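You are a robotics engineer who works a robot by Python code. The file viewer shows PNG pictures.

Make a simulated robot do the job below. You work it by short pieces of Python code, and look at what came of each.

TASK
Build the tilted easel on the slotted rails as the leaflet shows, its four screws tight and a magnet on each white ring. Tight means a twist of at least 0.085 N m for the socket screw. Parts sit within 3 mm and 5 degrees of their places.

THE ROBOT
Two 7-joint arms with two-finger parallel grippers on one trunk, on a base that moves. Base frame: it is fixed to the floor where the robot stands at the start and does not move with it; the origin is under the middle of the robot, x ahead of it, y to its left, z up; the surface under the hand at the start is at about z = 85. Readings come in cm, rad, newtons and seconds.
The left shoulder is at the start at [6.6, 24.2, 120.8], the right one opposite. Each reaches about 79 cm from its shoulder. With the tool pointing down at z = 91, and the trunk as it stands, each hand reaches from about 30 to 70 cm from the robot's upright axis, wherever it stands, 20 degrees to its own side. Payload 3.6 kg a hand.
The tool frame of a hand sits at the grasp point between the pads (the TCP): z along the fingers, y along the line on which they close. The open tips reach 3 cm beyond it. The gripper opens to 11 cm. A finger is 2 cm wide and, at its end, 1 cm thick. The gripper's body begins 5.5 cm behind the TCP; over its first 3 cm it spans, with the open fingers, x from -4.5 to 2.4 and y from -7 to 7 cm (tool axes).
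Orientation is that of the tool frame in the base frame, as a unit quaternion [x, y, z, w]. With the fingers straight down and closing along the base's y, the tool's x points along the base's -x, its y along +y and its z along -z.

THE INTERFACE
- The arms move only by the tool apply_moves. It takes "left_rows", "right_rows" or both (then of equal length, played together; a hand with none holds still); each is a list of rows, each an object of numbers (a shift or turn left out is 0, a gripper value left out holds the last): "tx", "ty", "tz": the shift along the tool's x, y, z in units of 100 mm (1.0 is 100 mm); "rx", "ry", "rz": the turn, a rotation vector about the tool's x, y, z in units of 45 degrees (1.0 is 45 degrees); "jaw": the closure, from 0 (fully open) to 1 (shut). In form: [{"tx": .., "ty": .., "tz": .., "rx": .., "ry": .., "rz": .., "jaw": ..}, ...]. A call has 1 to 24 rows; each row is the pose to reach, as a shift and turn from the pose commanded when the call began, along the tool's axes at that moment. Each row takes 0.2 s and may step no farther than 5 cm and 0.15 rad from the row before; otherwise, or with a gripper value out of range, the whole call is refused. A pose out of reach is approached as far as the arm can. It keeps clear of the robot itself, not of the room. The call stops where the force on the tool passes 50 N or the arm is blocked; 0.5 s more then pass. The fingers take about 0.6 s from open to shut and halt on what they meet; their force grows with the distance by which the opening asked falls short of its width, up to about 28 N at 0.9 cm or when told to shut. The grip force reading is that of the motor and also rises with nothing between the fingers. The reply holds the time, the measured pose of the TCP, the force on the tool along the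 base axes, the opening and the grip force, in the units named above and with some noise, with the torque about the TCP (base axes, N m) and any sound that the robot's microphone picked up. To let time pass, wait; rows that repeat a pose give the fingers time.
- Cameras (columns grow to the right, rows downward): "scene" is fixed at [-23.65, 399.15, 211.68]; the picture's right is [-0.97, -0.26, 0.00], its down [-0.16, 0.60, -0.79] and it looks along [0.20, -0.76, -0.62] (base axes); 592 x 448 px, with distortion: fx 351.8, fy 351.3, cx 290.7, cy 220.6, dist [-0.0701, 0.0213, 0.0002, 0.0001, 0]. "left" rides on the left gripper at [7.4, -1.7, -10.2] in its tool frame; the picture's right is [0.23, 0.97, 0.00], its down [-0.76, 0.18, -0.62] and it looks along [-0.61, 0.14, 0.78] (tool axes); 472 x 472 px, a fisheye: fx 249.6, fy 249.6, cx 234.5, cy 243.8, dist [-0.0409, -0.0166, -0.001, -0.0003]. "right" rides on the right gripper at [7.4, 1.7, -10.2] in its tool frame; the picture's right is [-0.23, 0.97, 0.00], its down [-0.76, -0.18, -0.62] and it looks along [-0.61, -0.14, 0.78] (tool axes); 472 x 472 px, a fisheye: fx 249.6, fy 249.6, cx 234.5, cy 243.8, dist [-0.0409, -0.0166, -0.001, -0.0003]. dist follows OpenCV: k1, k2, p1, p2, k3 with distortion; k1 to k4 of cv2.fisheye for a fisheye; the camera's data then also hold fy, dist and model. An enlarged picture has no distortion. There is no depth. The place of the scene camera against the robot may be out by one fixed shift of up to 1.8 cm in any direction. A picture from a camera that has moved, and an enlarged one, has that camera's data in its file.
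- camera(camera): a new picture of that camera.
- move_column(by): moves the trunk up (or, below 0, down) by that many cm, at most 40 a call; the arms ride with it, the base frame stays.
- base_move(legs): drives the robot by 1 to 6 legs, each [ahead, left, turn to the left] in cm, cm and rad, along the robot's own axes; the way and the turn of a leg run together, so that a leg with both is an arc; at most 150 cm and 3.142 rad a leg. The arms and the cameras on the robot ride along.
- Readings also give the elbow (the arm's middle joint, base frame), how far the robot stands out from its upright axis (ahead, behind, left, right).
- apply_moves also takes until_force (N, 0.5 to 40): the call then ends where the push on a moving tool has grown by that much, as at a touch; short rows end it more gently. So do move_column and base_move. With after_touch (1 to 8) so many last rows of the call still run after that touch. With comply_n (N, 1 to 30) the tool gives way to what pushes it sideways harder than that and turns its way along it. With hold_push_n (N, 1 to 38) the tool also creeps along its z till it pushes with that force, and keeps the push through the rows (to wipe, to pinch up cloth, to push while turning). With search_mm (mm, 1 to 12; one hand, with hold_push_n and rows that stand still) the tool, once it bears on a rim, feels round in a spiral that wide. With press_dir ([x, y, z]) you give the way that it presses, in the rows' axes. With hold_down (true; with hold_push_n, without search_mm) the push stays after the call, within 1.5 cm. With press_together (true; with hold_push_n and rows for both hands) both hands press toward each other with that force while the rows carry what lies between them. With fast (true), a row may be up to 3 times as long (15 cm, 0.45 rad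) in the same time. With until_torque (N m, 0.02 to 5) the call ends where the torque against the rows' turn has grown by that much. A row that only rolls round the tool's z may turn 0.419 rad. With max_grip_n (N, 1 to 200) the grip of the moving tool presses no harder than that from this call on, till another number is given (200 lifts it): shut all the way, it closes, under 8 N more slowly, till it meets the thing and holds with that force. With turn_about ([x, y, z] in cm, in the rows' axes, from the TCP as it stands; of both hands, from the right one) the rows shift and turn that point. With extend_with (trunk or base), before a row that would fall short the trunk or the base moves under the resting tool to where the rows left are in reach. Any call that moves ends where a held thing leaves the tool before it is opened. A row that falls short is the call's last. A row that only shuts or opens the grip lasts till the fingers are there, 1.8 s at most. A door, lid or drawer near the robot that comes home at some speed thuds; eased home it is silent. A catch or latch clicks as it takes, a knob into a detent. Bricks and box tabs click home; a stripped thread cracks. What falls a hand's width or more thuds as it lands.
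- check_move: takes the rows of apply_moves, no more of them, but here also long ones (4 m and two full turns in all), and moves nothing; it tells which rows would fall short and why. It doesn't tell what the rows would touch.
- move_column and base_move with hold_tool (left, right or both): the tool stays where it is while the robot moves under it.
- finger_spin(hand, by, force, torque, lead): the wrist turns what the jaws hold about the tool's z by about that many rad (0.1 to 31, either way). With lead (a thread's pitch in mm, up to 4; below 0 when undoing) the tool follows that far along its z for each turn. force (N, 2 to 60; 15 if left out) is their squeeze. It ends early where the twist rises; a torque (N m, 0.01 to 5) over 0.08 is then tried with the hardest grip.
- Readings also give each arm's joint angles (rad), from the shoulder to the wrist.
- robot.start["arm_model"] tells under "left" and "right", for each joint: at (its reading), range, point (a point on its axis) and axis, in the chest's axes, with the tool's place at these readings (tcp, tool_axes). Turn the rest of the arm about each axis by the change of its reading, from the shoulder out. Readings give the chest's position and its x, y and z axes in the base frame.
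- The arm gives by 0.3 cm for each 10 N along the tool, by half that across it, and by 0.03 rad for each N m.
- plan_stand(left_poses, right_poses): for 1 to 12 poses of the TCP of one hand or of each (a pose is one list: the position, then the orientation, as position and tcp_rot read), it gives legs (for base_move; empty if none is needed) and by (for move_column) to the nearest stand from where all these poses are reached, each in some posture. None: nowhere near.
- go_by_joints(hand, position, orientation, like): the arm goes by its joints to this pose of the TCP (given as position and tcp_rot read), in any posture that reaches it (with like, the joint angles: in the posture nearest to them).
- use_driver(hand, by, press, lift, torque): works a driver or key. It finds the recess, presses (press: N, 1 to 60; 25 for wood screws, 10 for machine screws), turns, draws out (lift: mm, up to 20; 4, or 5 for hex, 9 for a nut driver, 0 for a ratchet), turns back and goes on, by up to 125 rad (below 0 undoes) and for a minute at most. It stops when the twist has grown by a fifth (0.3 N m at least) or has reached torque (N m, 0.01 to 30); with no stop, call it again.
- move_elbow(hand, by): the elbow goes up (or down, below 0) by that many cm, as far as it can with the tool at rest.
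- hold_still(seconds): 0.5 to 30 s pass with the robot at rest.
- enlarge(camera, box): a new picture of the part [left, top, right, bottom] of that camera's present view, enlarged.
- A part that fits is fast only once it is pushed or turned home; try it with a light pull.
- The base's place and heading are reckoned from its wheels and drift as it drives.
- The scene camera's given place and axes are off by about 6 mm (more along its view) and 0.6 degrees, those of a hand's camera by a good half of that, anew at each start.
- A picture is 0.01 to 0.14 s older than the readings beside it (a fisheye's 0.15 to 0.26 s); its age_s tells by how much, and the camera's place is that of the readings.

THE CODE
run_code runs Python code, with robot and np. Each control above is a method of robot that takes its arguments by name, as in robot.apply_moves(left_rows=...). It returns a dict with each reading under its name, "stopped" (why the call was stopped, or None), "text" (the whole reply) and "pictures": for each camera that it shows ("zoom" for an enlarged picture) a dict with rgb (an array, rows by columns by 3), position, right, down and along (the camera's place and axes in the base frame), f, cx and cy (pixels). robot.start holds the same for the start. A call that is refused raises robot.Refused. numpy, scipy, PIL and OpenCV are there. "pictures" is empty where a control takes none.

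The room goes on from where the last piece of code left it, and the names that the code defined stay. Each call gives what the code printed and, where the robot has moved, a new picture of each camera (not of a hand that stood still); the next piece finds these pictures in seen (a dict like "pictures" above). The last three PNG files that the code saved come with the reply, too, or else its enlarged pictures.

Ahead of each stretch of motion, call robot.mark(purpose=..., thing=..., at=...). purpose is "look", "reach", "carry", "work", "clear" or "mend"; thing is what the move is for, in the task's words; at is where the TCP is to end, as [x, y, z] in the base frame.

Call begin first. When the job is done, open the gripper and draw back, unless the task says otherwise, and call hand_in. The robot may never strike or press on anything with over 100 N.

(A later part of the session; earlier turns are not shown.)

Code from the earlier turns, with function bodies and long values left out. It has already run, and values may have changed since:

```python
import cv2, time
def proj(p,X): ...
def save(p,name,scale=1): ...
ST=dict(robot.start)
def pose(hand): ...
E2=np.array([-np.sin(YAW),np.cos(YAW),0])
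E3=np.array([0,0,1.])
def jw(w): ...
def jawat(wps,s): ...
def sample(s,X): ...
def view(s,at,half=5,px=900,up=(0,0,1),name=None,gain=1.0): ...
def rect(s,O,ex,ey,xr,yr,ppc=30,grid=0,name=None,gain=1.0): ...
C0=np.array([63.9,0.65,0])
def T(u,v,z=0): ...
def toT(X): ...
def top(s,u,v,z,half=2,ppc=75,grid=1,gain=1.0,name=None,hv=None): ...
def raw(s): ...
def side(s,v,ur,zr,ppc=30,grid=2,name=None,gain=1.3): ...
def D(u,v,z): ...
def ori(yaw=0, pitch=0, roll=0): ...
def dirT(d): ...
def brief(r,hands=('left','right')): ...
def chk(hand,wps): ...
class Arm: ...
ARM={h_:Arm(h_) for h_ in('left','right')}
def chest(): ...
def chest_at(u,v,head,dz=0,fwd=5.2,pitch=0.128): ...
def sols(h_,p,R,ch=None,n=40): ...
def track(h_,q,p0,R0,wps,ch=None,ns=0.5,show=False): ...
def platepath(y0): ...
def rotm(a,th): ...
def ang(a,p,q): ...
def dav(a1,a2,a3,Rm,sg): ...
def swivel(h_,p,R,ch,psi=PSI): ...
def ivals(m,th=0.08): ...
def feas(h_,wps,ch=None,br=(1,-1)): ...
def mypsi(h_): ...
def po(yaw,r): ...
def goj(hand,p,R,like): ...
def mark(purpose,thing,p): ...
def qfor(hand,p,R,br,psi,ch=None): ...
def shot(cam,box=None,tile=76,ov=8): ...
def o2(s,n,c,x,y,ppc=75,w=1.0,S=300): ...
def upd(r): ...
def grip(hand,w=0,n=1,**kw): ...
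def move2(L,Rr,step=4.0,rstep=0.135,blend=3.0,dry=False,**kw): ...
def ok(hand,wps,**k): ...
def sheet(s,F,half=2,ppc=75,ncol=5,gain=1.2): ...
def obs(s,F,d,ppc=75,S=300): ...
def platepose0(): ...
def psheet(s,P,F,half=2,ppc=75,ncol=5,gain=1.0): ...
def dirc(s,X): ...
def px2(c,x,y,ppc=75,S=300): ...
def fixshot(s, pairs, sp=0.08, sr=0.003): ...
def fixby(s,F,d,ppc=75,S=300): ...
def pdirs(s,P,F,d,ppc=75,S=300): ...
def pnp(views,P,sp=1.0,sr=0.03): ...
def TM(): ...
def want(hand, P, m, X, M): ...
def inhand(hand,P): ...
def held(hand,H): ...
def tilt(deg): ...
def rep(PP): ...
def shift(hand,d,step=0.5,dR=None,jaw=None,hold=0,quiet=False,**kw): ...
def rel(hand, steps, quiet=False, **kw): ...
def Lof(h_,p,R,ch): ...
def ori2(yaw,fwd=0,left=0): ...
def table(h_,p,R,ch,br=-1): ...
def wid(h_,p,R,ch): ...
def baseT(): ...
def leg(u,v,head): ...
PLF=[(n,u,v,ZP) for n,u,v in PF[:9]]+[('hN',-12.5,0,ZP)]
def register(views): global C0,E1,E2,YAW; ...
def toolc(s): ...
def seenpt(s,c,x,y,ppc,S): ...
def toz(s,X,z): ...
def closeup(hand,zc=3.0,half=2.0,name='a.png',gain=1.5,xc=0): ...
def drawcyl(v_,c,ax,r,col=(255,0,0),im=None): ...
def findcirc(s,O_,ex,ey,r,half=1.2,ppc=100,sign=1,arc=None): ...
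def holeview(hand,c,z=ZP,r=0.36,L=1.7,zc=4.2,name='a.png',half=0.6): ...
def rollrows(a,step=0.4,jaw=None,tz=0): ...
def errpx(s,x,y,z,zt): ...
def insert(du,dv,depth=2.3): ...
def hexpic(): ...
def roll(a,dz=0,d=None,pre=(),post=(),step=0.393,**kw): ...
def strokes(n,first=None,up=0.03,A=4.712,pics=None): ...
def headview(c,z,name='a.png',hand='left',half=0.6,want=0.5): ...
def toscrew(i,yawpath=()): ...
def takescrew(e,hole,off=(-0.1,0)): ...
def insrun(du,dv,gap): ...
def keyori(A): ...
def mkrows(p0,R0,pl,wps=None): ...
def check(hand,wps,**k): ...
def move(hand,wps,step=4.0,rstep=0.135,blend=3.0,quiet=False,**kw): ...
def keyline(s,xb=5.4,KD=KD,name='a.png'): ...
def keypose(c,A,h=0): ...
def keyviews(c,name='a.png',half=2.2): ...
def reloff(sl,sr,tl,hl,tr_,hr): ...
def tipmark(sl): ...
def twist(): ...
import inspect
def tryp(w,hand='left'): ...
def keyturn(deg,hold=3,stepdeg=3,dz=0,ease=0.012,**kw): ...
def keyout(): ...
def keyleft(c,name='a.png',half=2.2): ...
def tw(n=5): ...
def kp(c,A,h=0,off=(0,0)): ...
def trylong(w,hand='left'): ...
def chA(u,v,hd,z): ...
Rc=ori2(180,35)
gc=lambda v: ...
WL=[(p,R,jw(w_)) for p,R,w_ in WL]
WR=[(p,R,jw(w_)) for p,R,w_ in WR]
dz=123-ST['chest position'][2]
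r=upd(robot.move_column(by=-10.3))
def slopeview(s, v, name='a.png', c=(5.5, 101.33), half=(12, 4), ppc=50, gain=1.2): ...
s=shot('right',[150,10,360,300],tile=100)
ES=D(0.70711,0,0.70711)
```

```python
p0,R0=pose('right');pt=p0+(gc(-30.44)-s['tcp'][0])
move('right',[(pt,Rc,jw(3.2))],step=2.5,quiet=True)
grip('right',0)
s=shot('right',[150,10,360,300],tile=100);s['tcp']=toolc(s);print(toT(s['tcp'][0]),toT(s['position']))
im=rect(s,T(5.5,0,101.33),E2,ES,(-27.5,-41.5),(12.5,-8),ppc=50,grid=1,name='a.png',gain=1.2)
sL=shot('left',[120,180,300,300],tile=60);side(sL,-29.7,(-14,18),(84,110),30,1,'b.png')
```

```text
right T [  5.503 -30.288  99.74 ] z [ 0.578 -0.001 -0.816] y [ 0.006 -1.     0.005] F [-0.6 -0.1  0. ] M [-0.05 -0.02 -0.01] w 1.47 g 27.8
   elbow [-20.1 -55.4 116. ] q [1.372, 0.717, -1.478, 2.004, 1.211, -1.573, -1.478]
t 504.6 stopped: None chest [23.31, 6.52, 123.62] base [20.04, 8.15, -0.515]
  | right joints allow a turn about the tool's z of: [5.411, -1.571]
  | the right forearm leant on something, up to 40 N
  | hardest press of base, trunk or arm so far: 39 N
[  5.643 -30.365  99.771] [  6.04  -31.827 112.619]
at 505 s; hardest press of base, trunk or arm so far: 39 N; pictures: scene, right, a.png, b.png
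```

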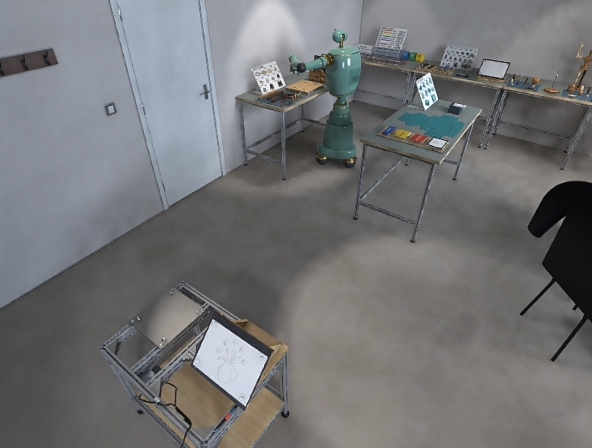

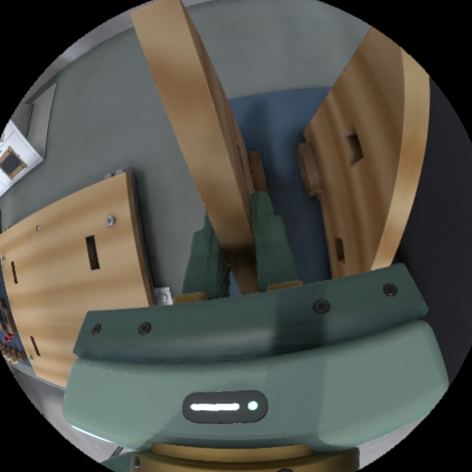

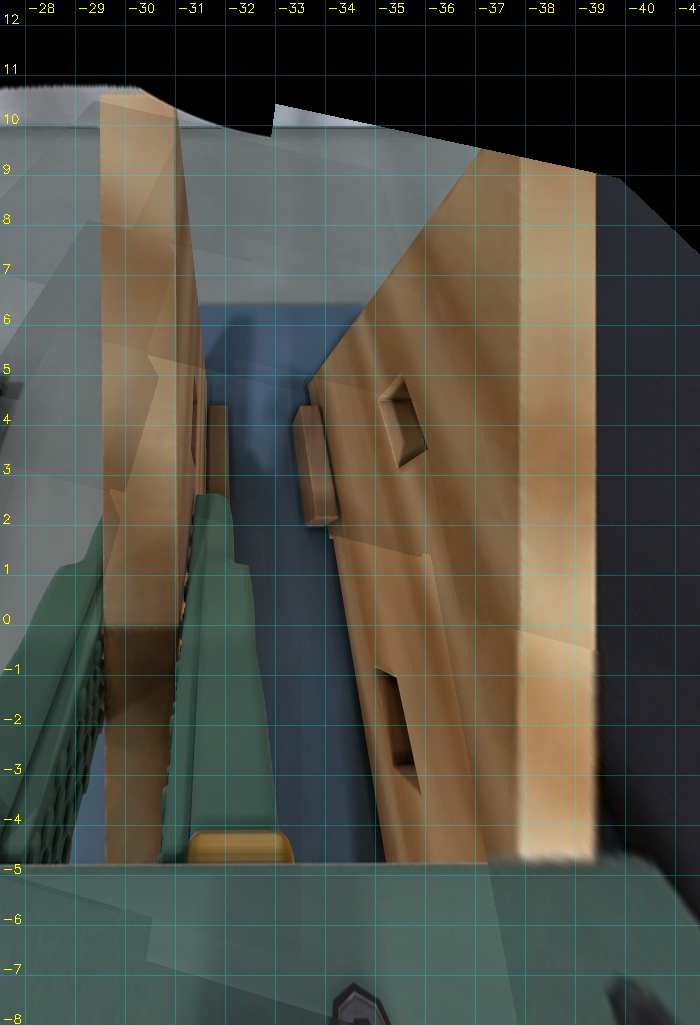

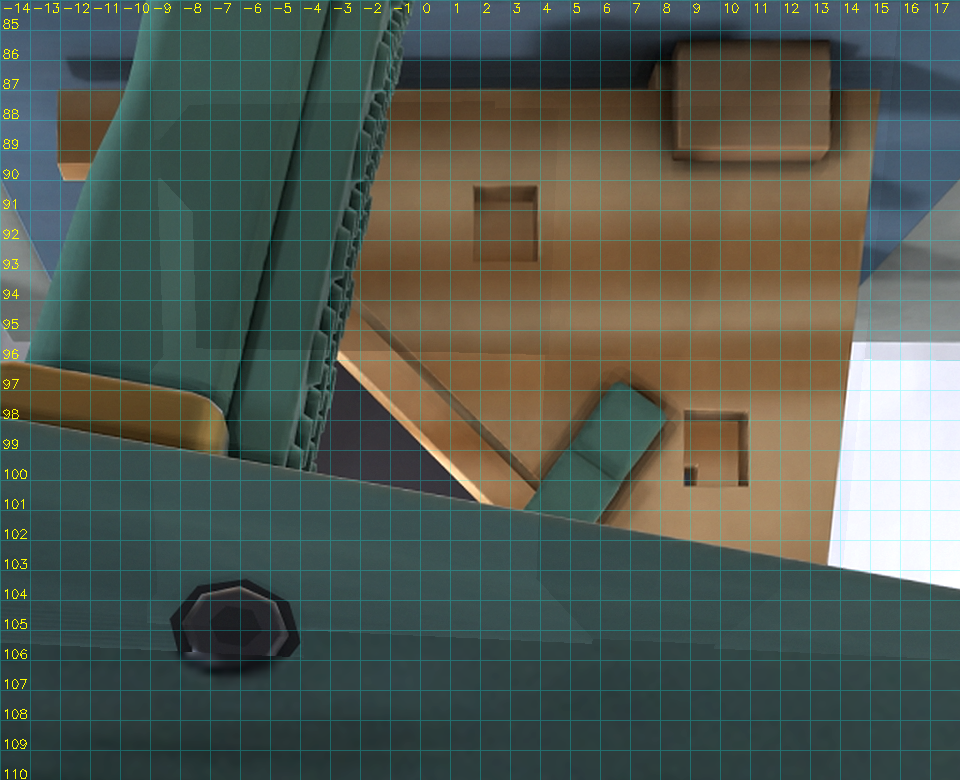

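```python
print(mypsi('right'));p,R=pose('right');ch=chest()
def boxpts(ur,vr,zr,d=1.5):
    g=np.meshgrid(*[np.linspace(a,b,max(2,int(abs(b-a)/d)+1)) for a,b in(ur,vr,zr)],indexing='ij');return np.array([T(*x) for x in np.stack(g,-1).reshape(-1,3)])
def cheekpts(u0,v,z0):
    P=[(u,z) for u in np.arange(-15,12.4,1.0) for z in np.arange(0,22.1,1.0) if z<=max(3.6,u+11.93)+1e-6 and u<=12.3-z*0.102]
    return np.array([T(u0+u,v+dv,z0+z) for u,z in P for dv in(-.75,.75)])
OBS={'board':boxpts((-12.4,18.6),(-48.2,-47),(86,111.85)),'c2':cheekpts(3,-38.55,86.85)}
def segd(P,a,b):
    d=b-a;t=np.clip((P-a)@d/(d@d),0,1);return np.linalg.norm(P-a-t[:,None]*d,axis=1).min()
def links(h_,p,R,psi,ch=None,br=-1):
    ch=ch or chest();a=ARM[h_];r,L=swivel(h_,p,R,ch,np.radians([psi]))
    if not r or br not in r: return None
    q=r[br][0][0];J=a.fk(q,ch)[2];return J,r[br][1][0],q
def clear(h_,p,R,psi,ch=None,obs=None):
    o=links(h_,p,R,psi,ch)
    if o is None: return None
    J,m,q=o;out={}
    for k,P in (obs or OBS).items(): out[k]=[round(segd(P,J[1],J[3]),1),round(segd(P,J[3],J[5]),1),round(segd(P,J[5],p-R.apply([0,0,9])),1)]
    return toT(J[3]).round(0),round(m,2),out
for psi in range(60,150,10): print(psi,clear('right',p,R,psi))
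b=dict(robot.camera(camera='scene')['pictures']['scene']);q=proj(b,T(0,-45,105));s=shot('scene',[q[0]-45,q[1]-45,q[0]+45,q[1]+35],tile=90)
save(view(s,T(0,-45,105),35,900)['rgb'],'a.png')
s=shot('right',[360,60,472,330],tile=112);save(view(s,T(3,-47,97),18,900,gain=2.0)['rgb'],'b.png');side(s,-47.0,(-14,20),(84,114),28,1,'c.png')
```

```text
85.0
60 (array([-23., -52., 107.]), np.float64(0.51), {'board': [np.float64(11.0), np.float64(4.9), np.float64(16.7)], 'c2': [np.float64(23.8), np.float64(19.7), np.float64(11.3)]})
70 (array([-22., -54., 111.]), np.float64(0.51), {'board': [np.float64(10.8), np.float64(3.8), np.float64(16.7)], 'c2': [np.float64(27.1), np.float64(19.8), np.float64(11.3)]})
80 (array([-21., -55., 114.]), np.float64(0.51), {'board': [np.float64(11.0), np.float64(4.1), np.float64(16.7)], 'c2': [np.float64(30.4), np.float64(19.8), np.float64(11.3)]})
90 (array([-20., -55., 118.]), np.float64(0.51), {'board': [np.float64(12.1), np.float64(5.8), np.float64(16.7)], 'c2': [np.float64(33.6), np.float64(19.8), np.float64(11.3)]})
100 (array([-19., -55., 122.]), np.float64(0.51), {'board': [np.float64(14.1), np.float64(8.0), np.float64(16.7)], 'c2': [np.float64(36.4), np.float64(19.8), np.float64(11.3)]})
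110 (array([-18., -54., 126.]), np.float64(0.51), {'board': [np.float64(16.5), np.float64(10.2), np.float64(16.7)], 'c2': [np.float64(37.9), np.float64(19.8), np.float64(11.3)]})
120 (array([-17., -52., 130.]), np.float64(0.34), {'board': [np.float64(19.1), np.float64(12.2), np.float64(16.7)], 'c2': [np.float64(39.3), np.float64(19.8), np.float64(11.3)]})
130 (array([-17., -50., 133.]), np.float64(0.18), {'board': [np.float64(21.6), np.float64(13.9), np.float64(16.7)], 'c2': [np.float64(40.5), np.float64(19.8), np.float64(11.3)]})
140 (array([-16., -47., 136.]), np.float64(0.04), {'board': [np.float64(23.8), np.float64(15.2), np.float64(16.7)], 'c2': [np.float64(41.6), np.float64(19.8), np.float64(11.3)]})
at 505 s; hardest press of base, trunk or arm so far: 39 N; pictures: a.png, b.png, c.png
```

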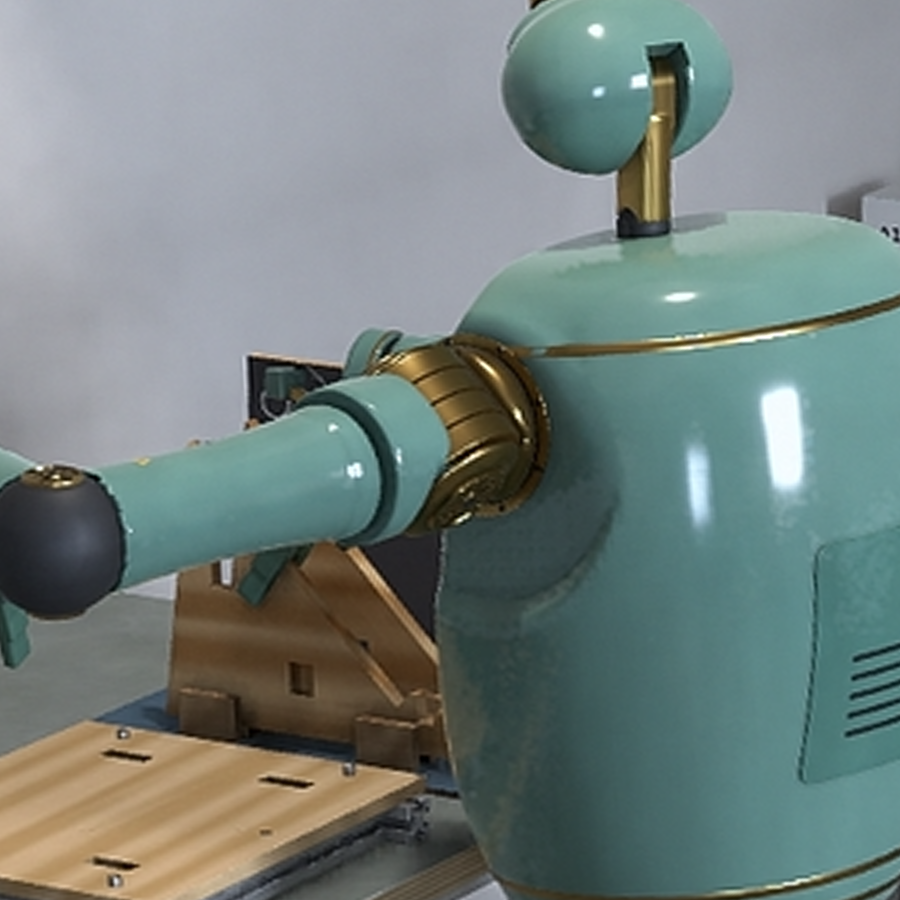

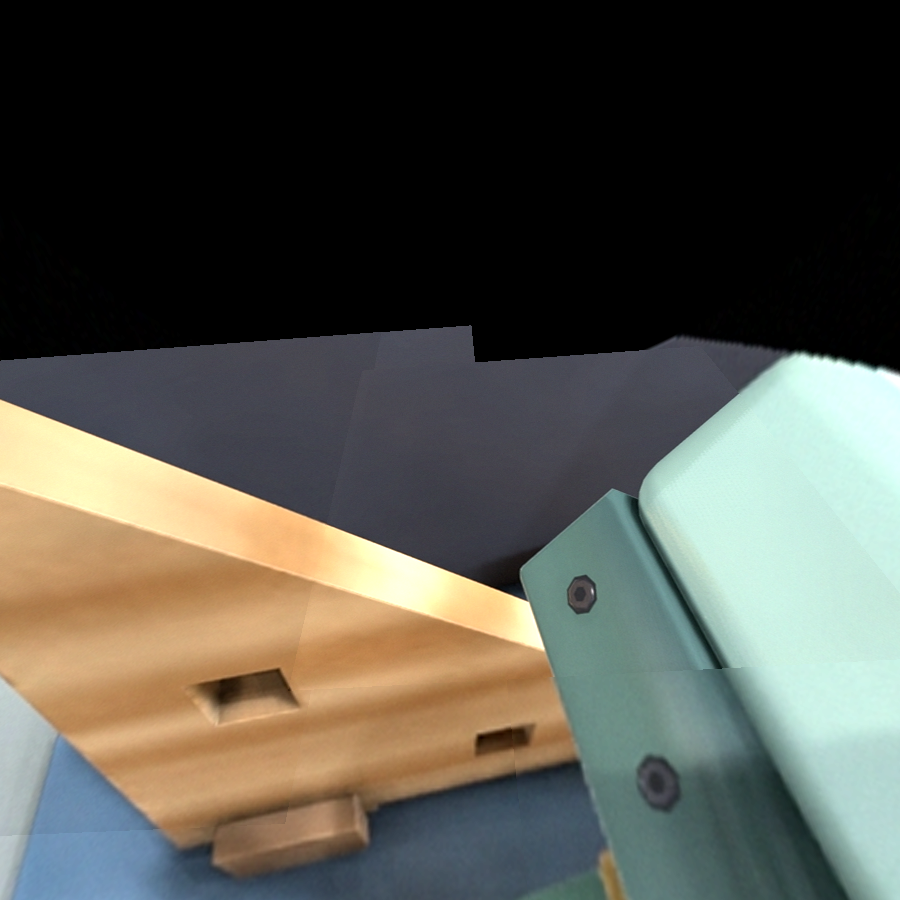

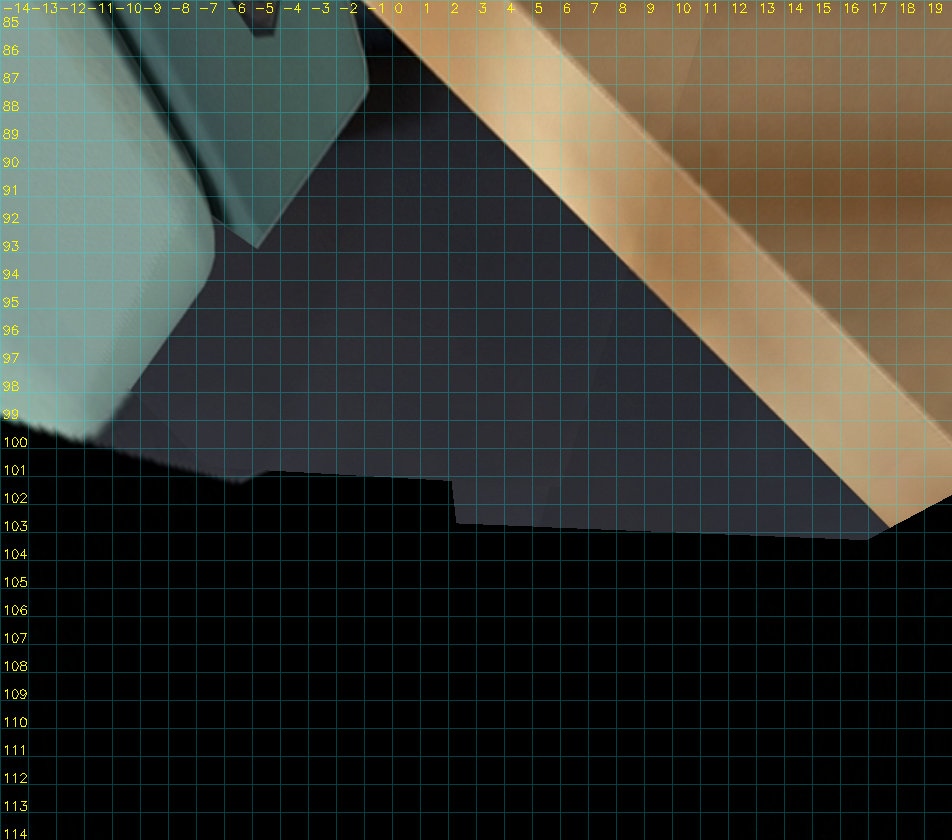

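```python
p0,R0=pose('right');mark('carry','first cheek',T(2.5,11.5,102))
r=rel('right',[(E3*z,) for z in(1.0,2.5,4.5,6.5,7.5)]+[(E3*7.5,)]*2)
print(ST.get('right_mean force'),mypsi('right'),clear('right',*pose('right'),mypsi('right')))
s=shot('right',[340,40,472,330],tile=132);side(s,-47.0,(-14,20),(114,84),28,1,'c.png')
```

```text
right T [  5.304 -30.524 106.78 ] z [ 0.57   0.005 -0.822] y [ 0.006 -1.    -0.002] F [ 0.1  0.1 -1.6] M [ 0.   -0.01  0.  ] w 1.47 g 28.3
   elbow [-19.7 -55.8 120.3] q [1.527, 0.73, -1.422, 2.049, 1.454, -1.7, -1.452]
t 506.1 stopped: None chest [23.36, 6.29, 123.47] base [20.04, 8.15, -0.515]
  | right joints allow a turn about the tool's z of: [4.363, -1.571]
  | the right forearm leant on something, up to 39 N
  | hardest press of base, trunk or arm so far: 39 N
[-0.45, -0.28, -2.47] 85.0 (array([-20., -56., 120.]), np.float64(0.46), {'board': [np.float64(13.3), np.float64(9.3), np.float64(16.6)], 'c2': [np.float64(35.1), np.float64(24.5), np.float64(15.4)]})
at 506 s; hardest press of base, trunk or arm so far: 39 N; pictures: scene, right, c.png
```

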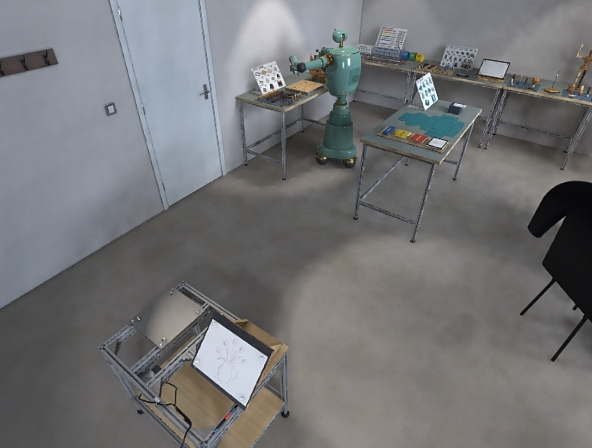

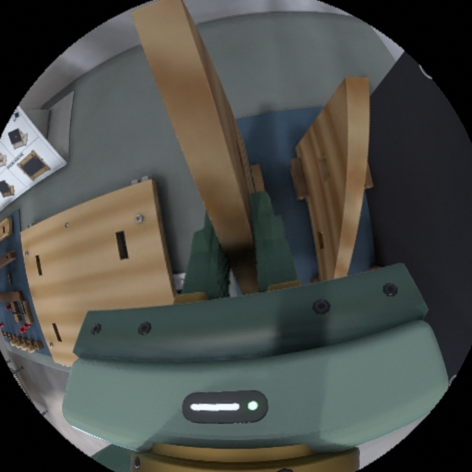

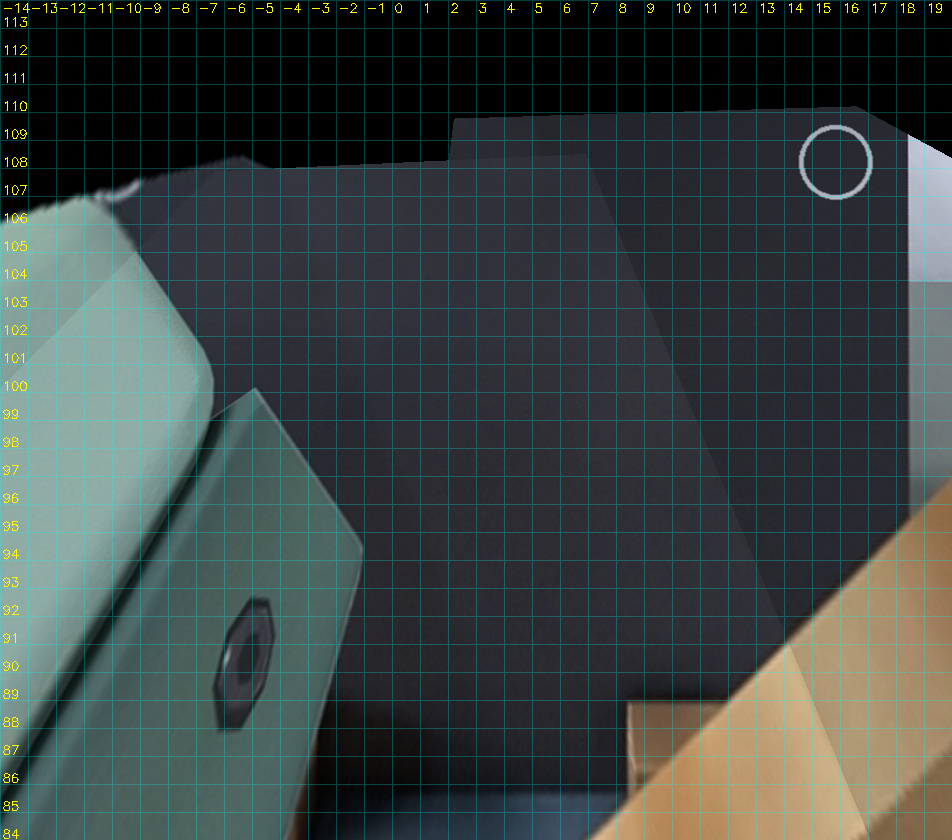

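```python
print(baseT(),leg(-43.7,16.5,-10))
r=upd(robot.base_move(legs=[leg(-43.7,16.5,-10)]));brief(r);print(baseT())
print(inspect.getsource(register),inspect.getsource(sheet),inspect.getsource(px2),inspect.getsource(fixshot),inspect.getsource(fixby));print(PLF)
```

```text
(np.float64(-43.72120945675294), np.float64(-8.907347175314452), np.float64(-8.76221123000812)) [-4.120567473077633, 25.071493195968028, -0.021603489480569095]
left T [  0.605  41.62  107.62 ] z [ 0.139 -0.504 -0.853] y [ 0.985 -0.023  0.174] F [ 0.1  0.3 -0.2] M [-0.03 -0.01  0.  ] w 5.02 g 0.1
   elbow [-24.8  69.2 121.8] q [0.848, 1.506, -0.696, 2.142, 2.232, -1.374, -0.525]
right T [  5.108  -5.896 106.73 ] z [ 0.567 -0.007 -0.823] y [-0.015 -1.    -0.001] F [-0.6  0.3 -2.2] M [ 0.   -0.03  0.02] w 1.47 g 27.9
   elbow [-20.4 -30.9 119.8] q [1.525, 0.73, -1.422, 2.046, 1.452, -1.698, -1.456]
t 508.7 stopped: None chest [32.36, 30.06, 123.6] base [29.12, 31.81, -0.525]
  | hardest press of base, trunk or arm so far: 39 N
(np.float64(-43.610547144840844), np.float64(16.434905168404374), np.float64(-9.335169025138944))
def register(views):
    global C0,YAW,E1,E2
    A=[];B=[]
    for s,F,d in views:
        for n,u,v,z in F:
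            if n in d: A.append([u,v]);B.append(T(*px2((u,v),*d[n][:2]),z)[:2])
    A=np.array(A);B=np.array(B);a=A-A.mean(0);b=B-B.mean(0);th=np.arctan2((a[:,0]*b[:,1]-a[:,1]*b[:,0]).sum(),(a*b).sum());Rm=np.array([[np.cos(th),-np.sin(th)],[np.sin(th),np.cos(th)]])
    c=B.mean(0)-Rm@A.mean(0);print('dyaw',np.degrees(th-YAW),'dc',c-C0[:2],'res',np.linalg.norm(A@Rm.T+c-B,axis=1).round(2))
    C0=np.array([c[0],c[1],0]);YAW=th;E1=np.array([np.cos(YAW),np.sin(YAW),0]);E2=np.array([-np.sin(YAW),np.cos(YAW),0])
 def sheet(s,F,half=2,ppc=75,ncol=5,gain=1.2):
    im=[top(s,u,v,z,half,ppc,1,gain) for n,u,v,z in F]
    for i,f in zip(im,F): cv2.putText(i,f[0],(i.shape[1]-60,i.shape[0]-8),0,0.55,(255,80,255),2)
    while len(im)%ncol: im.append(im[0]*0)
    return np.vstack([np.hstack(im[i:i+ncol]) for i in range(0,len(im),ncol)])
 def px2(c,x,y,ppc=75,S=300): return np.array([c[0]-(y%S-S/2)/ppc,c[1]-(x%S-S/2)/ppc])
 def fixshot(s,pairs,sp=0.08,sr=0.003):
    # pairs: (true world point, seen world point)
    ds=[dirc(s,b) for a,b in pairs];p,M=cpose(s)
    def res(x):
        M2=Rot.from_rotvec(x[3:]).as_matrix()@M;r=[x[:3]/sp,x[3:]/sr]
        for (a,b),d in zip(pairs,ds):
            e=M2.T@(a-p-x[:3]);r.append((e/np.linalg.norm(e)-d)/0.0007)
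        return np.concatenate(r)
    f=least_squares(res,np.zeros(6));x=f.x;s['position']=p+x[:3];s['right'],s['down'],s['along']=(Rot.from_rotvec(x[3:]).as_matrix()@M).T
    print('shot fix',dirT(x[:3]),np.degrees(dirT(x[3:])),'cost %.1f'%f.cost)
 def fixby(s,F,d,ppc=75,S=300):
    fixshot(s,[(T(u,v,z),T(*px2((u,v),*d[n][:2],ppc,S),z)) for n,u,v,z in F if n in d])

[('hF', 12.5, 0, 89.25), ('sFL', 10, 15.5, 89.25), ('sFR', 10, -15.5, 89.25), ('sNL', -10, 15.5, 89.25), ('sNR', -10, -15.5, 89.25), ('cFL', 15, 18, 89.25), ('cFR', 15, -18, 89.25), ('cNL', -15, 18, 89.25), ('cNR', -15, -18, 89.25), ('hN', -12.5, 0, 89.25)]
at 509 s; hardest press of base, trunk or arm so far: 39 N; pictures: scene, right, left
```

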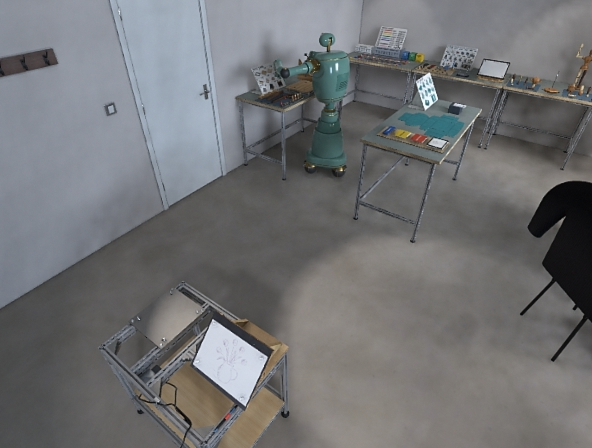

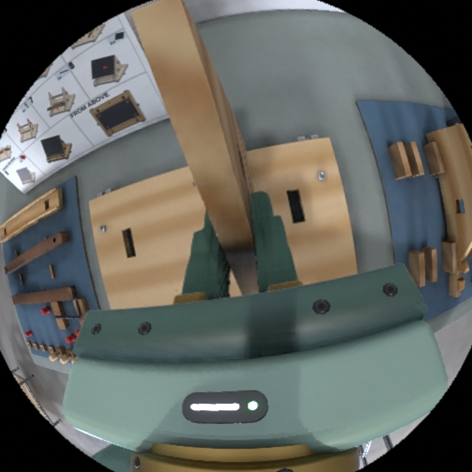

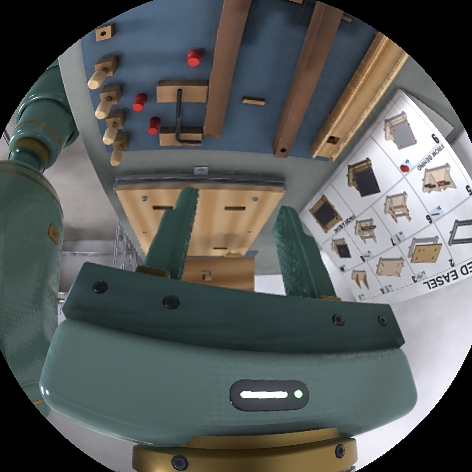

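```python
sR=shot('right',[80,120,360,270],tile=76)
sL=shot('left',[100,160,300,270],tile=55)
FR_=[f for f in PLF if f[0] in('sFL','sFR','cFL','cFR')]+[('slFL',7,11.5,89.25)];FL_=[f for f in PLF if f[0] in('sFL','sNL','cFL','cNL')]+[('slFL',7,11.5,89.25)]
save(np.vstack([sheet(sR,FR_),sheet(sL,FL_)]),'a.png');print([f[0] for f in FR_],[f[0] for f in FL_])
```

```text
['sFL', 'sFR', 'cFL', 'cFR', 'slFL'] ['sFL', 'sNL', 'cFL', 'cNL', 'slFL']
at 509 s; hardest press of base, trunk or arm so far: 39 N; pictures: a.png
```

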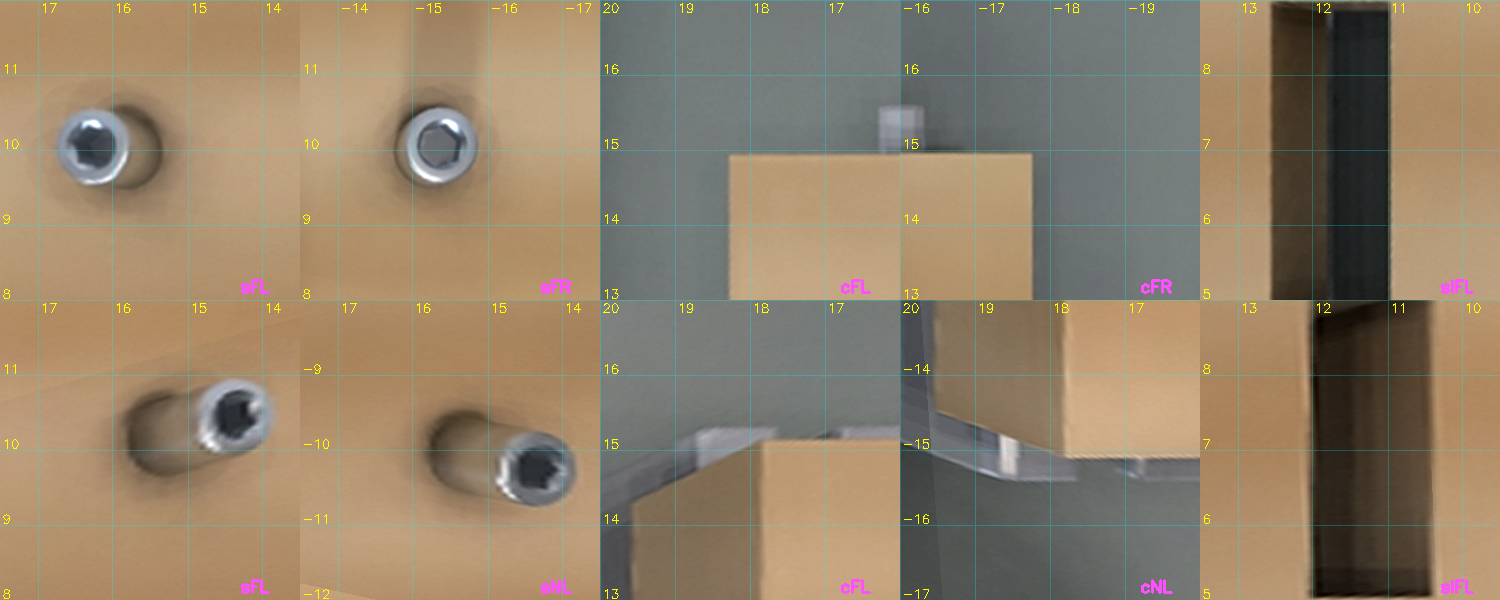

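```python
C0=C0+D(-0.02,0.22,0)
OBS={'board':boxpts((-12.4,18.6),(-48.2,-47),(86,111.85)),'c2':cheekpts(3,-38.55,86.85)}
w=[(T(3.2,8,106.5),Rc),(T(2.75,11.5,104.2),Rc)];tryp(w,'right')
move('right',w,step=3.5)
def cheekviews(v0,box=None):
    sL=shot('left',box or [120,165,290,275],tile=57);sR=shot('right',[150,130,340,310],tile=64)
    a=side(sL,v0+0.75,(-16,14),(96,87),50,1);b=top(sR,7,v0,89.25,7.5,50,1,1.4);b=np.rot90(b,-1)[200:550]
    save(np.vstack([a,np.hstack([b,np.zeros((b.shape[0],a.shape[1]-b.shape[1],3),np.uint8)])]),'a.png');return sL,sR
sL,sR=cheekviews(11.5)
```

```text
6 every row is in reach 
right T [  2.815  11.283 104.31 ] z [ 0.577  0.002 -0.817] y [-0.002 -1.    -0.004] F [ 0.4 -0.  -2.5] M [0.01 0.01 0.  ] w 1.47 g 28.1
   elbow [-12.1 -17.6 119.8] q [1.564, 0.218, -1.571, 1.915, 1.449, -1.888, -1.004]
t 510.4 stopped: None chest [32.38, 29.92, 123.7] base [29.11, 31.78, -0.527]
  | right joints allow a turn about the tool's z of: [4.014, -1.92]
  | hardest press of base, trunk or arm so far: 39 N
at 510 s; hardest press of base, trunk or arm so far: 39 N; pictures: scene, right, a.png
```

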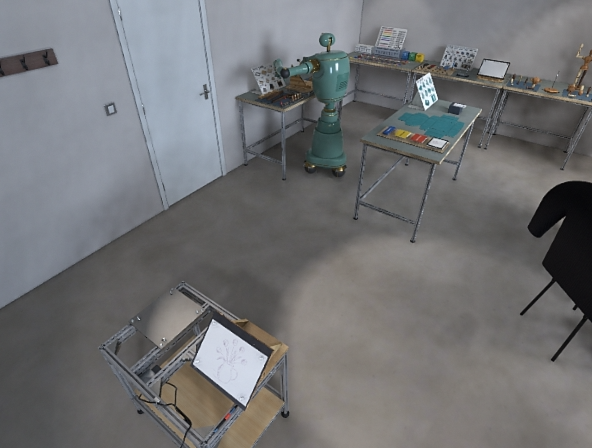

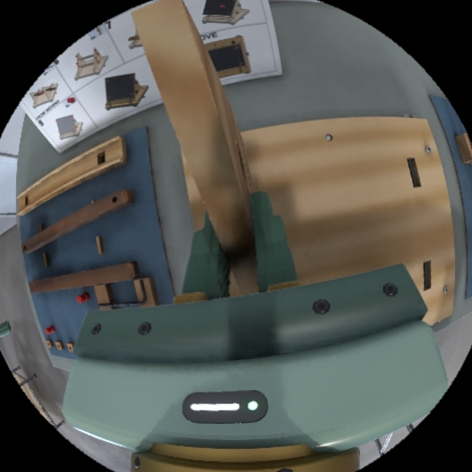

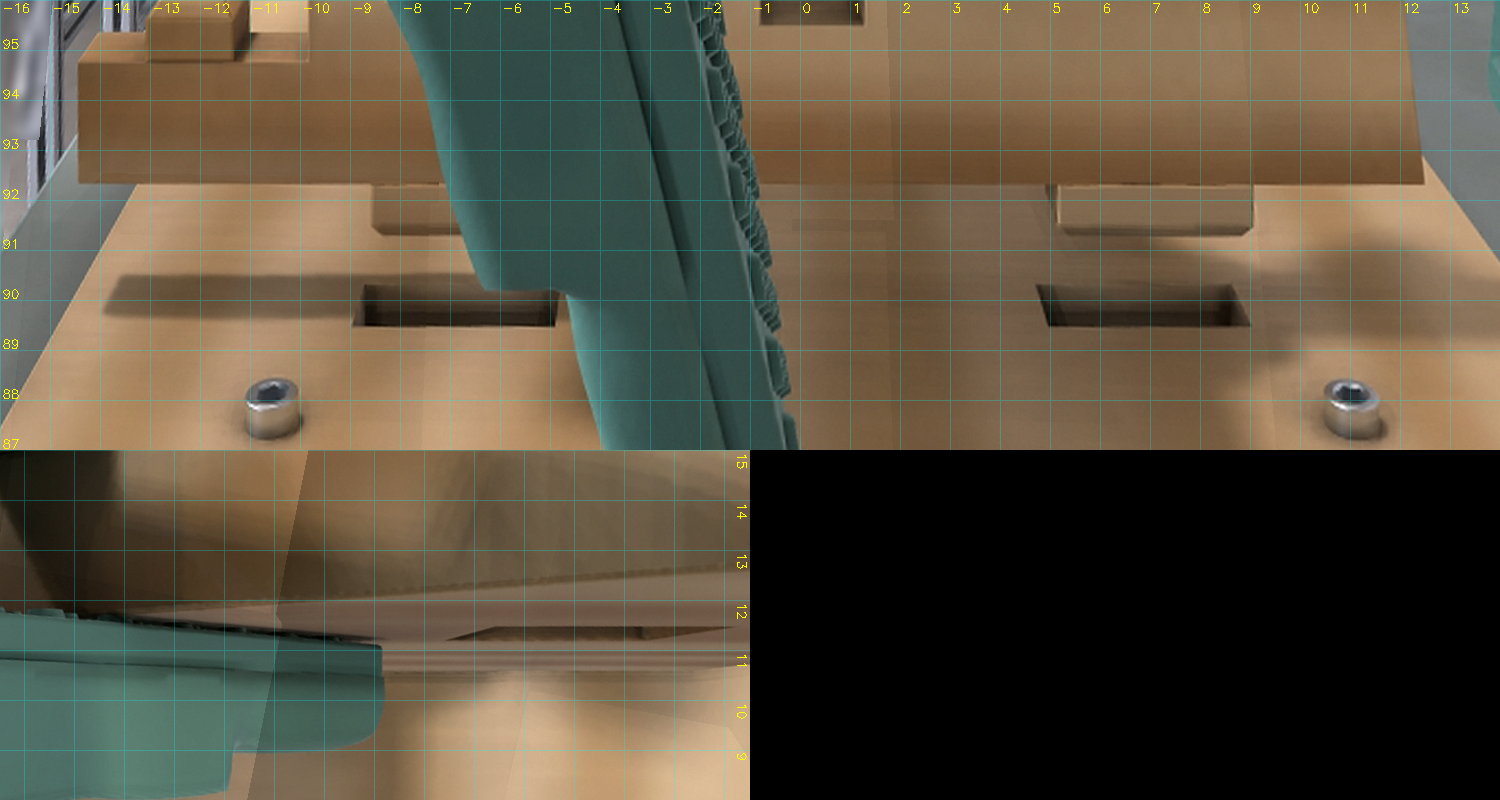

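```python
sR=shot('right',[170,100,460,310],tile=73);sR['tcp']=toolc(sR);print(toT(sR['tcp'][0]),toT(sR['position']),dirT(sR['tcp'][1].apply([0,1,0])))
F=[('hF',12.5,0,89.25),('sFR',10,-15.5,89.25),('slFR',7,-11.5,89.25),('slNR',-7,-11.5,89.25),('cFR',15,-18,89.25)]
a=sheet(sR,F,gain=1.3);b=np.rot90(top(sR,8,10.6,89.25,7.5,100,0.5,1.6),-1)[600:900]
save(np.vstack([a,b]),'a.png')
```

```text
[  2.89   11.204 104.349] [  3.294   9.611 117.181] [-0.    -1.    -0.005]
at 510 s; hardest press of base, trunk or arm so far: 39 N; pictures: a.png
```

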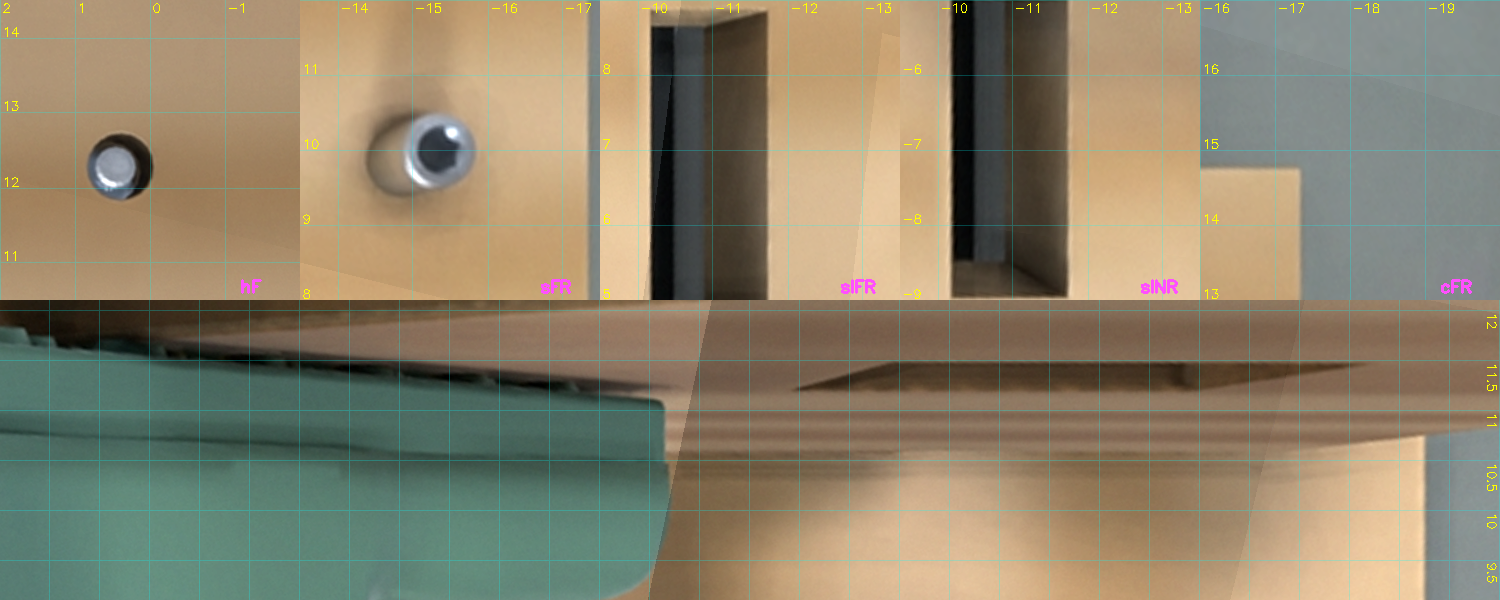

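```python
r=rel('right',[(D(-0.15,0.33,-0.6),),(D(-0.24,0.52,-1.3),)])
def cheekviews(v0,box=None,zr=(94,87)):
    sL=shot('left',box or [120,165,290,275],tile=57);sR=shot('right',[200,130,320,270],tile=60);sR['tcp']=toolc(sR);print(toT(sR['tcp'][0]),toT(sR['position']))
    a=side(sL,v0+0.75,(-11,11),zr,70,1);b=np.rot90(top(sR,7,v0-0.8,89.25,7.7,100,0.5,1.6),-1)[620:920]
    save(np.vstack([a,b[:,:a.shape[1]]]),'a.png');return sL,sR
sL,sR=cheekviews(11.5)
```

```text
right T [  2.618  11.86  103.19 ] z [ 0.577  0.002 -0.817] y [ 0.003 -1.    -0.   ] F [1.9 0.1 7.7] M [-0.09  0.22 -0.03] w 1.47 g 28.0
   elbow [-11.9 -17.1 119.1] q [1.546, 0.199, -1.59, 1.908, 1.422, -1.888, -0.99]
t 511.2 stopped: None chest [32.33, 29.92, 123.71] base [29.11, 31.78, -0.527]
  | right joints allow a turn about the tool's z of: [4.538, -2.094]
  | hardest press of base, trunk or arm so far: 39 N
[  2.512  11.808 103.408] [  2.877  10.288 116.251]
at 511 s; hardest press of base, trunk or arm so far: 39 N; pictures: scene, right, a.png
```

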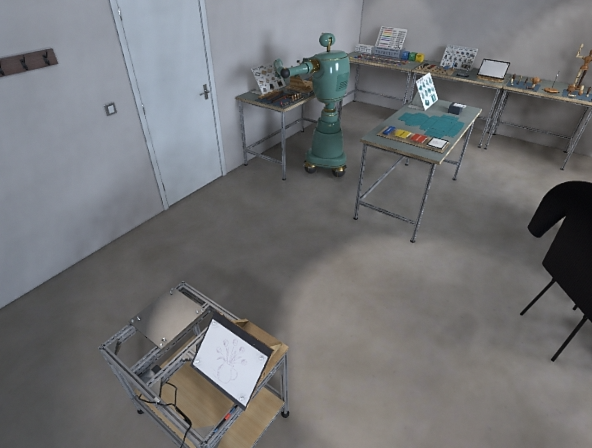

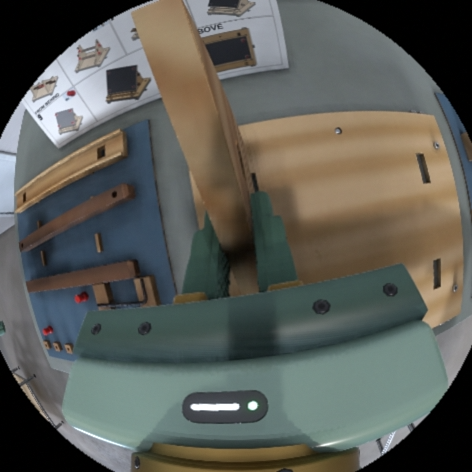

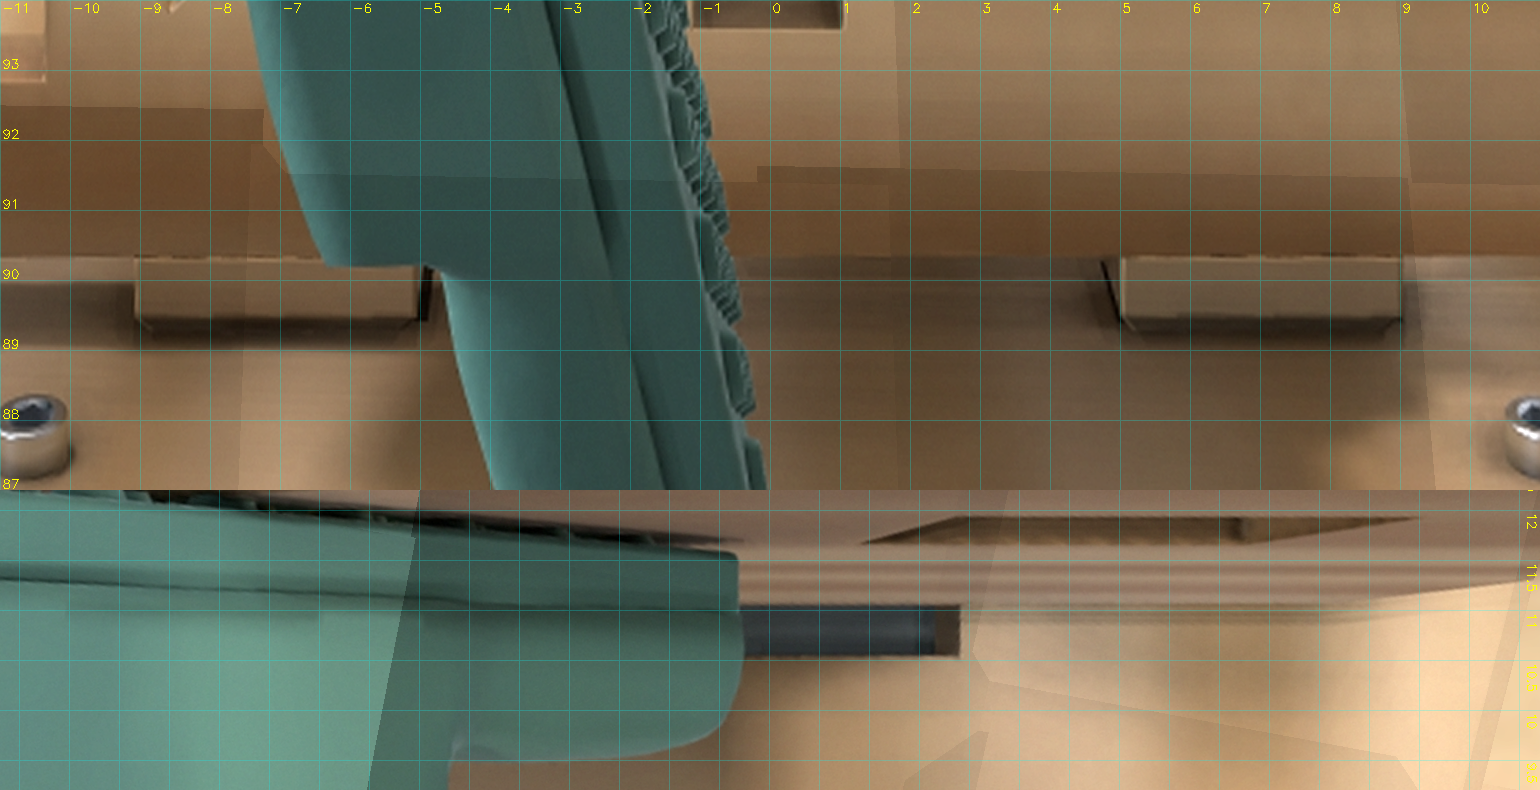

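```python
r=rel('right',[(D(0,-0.1,0.35),),(D(0.04,-0.47,0.4),),(D(0.04,-0.47,0.4),)])
sL,sR=cheekviews(11.5)
```

```text
right T [  2.62   11.347 103.21 ] z [ 0.576  0.001 -0.818] y [ 0.002 -1.    -0.   ] F [-0.1 -0.4 -1.9] M [ 0.01  0.01 -0.02] w 1.47 g 28.2
   elbow [-12.2 -17.3 119.2] q [1.546, 0.216, -1.59, 1.92, 1.421, -1.883, -0.995]
t 512.1 stopped: None chest [32.38, 29.93, 123.69] base [29.1, 31.78, -0.525]
  | right joints allow a turn about the tool's z of: [4.538, -1.92]
  | hardest press of base, trunk or arm so far: 39 N
[  2.527  11.212 103.278] [  2.898   9.697 116.121]
at 512 s; hardest press of base, trunk or arm so far: 39 N; pictures: scene, right, a.png
```

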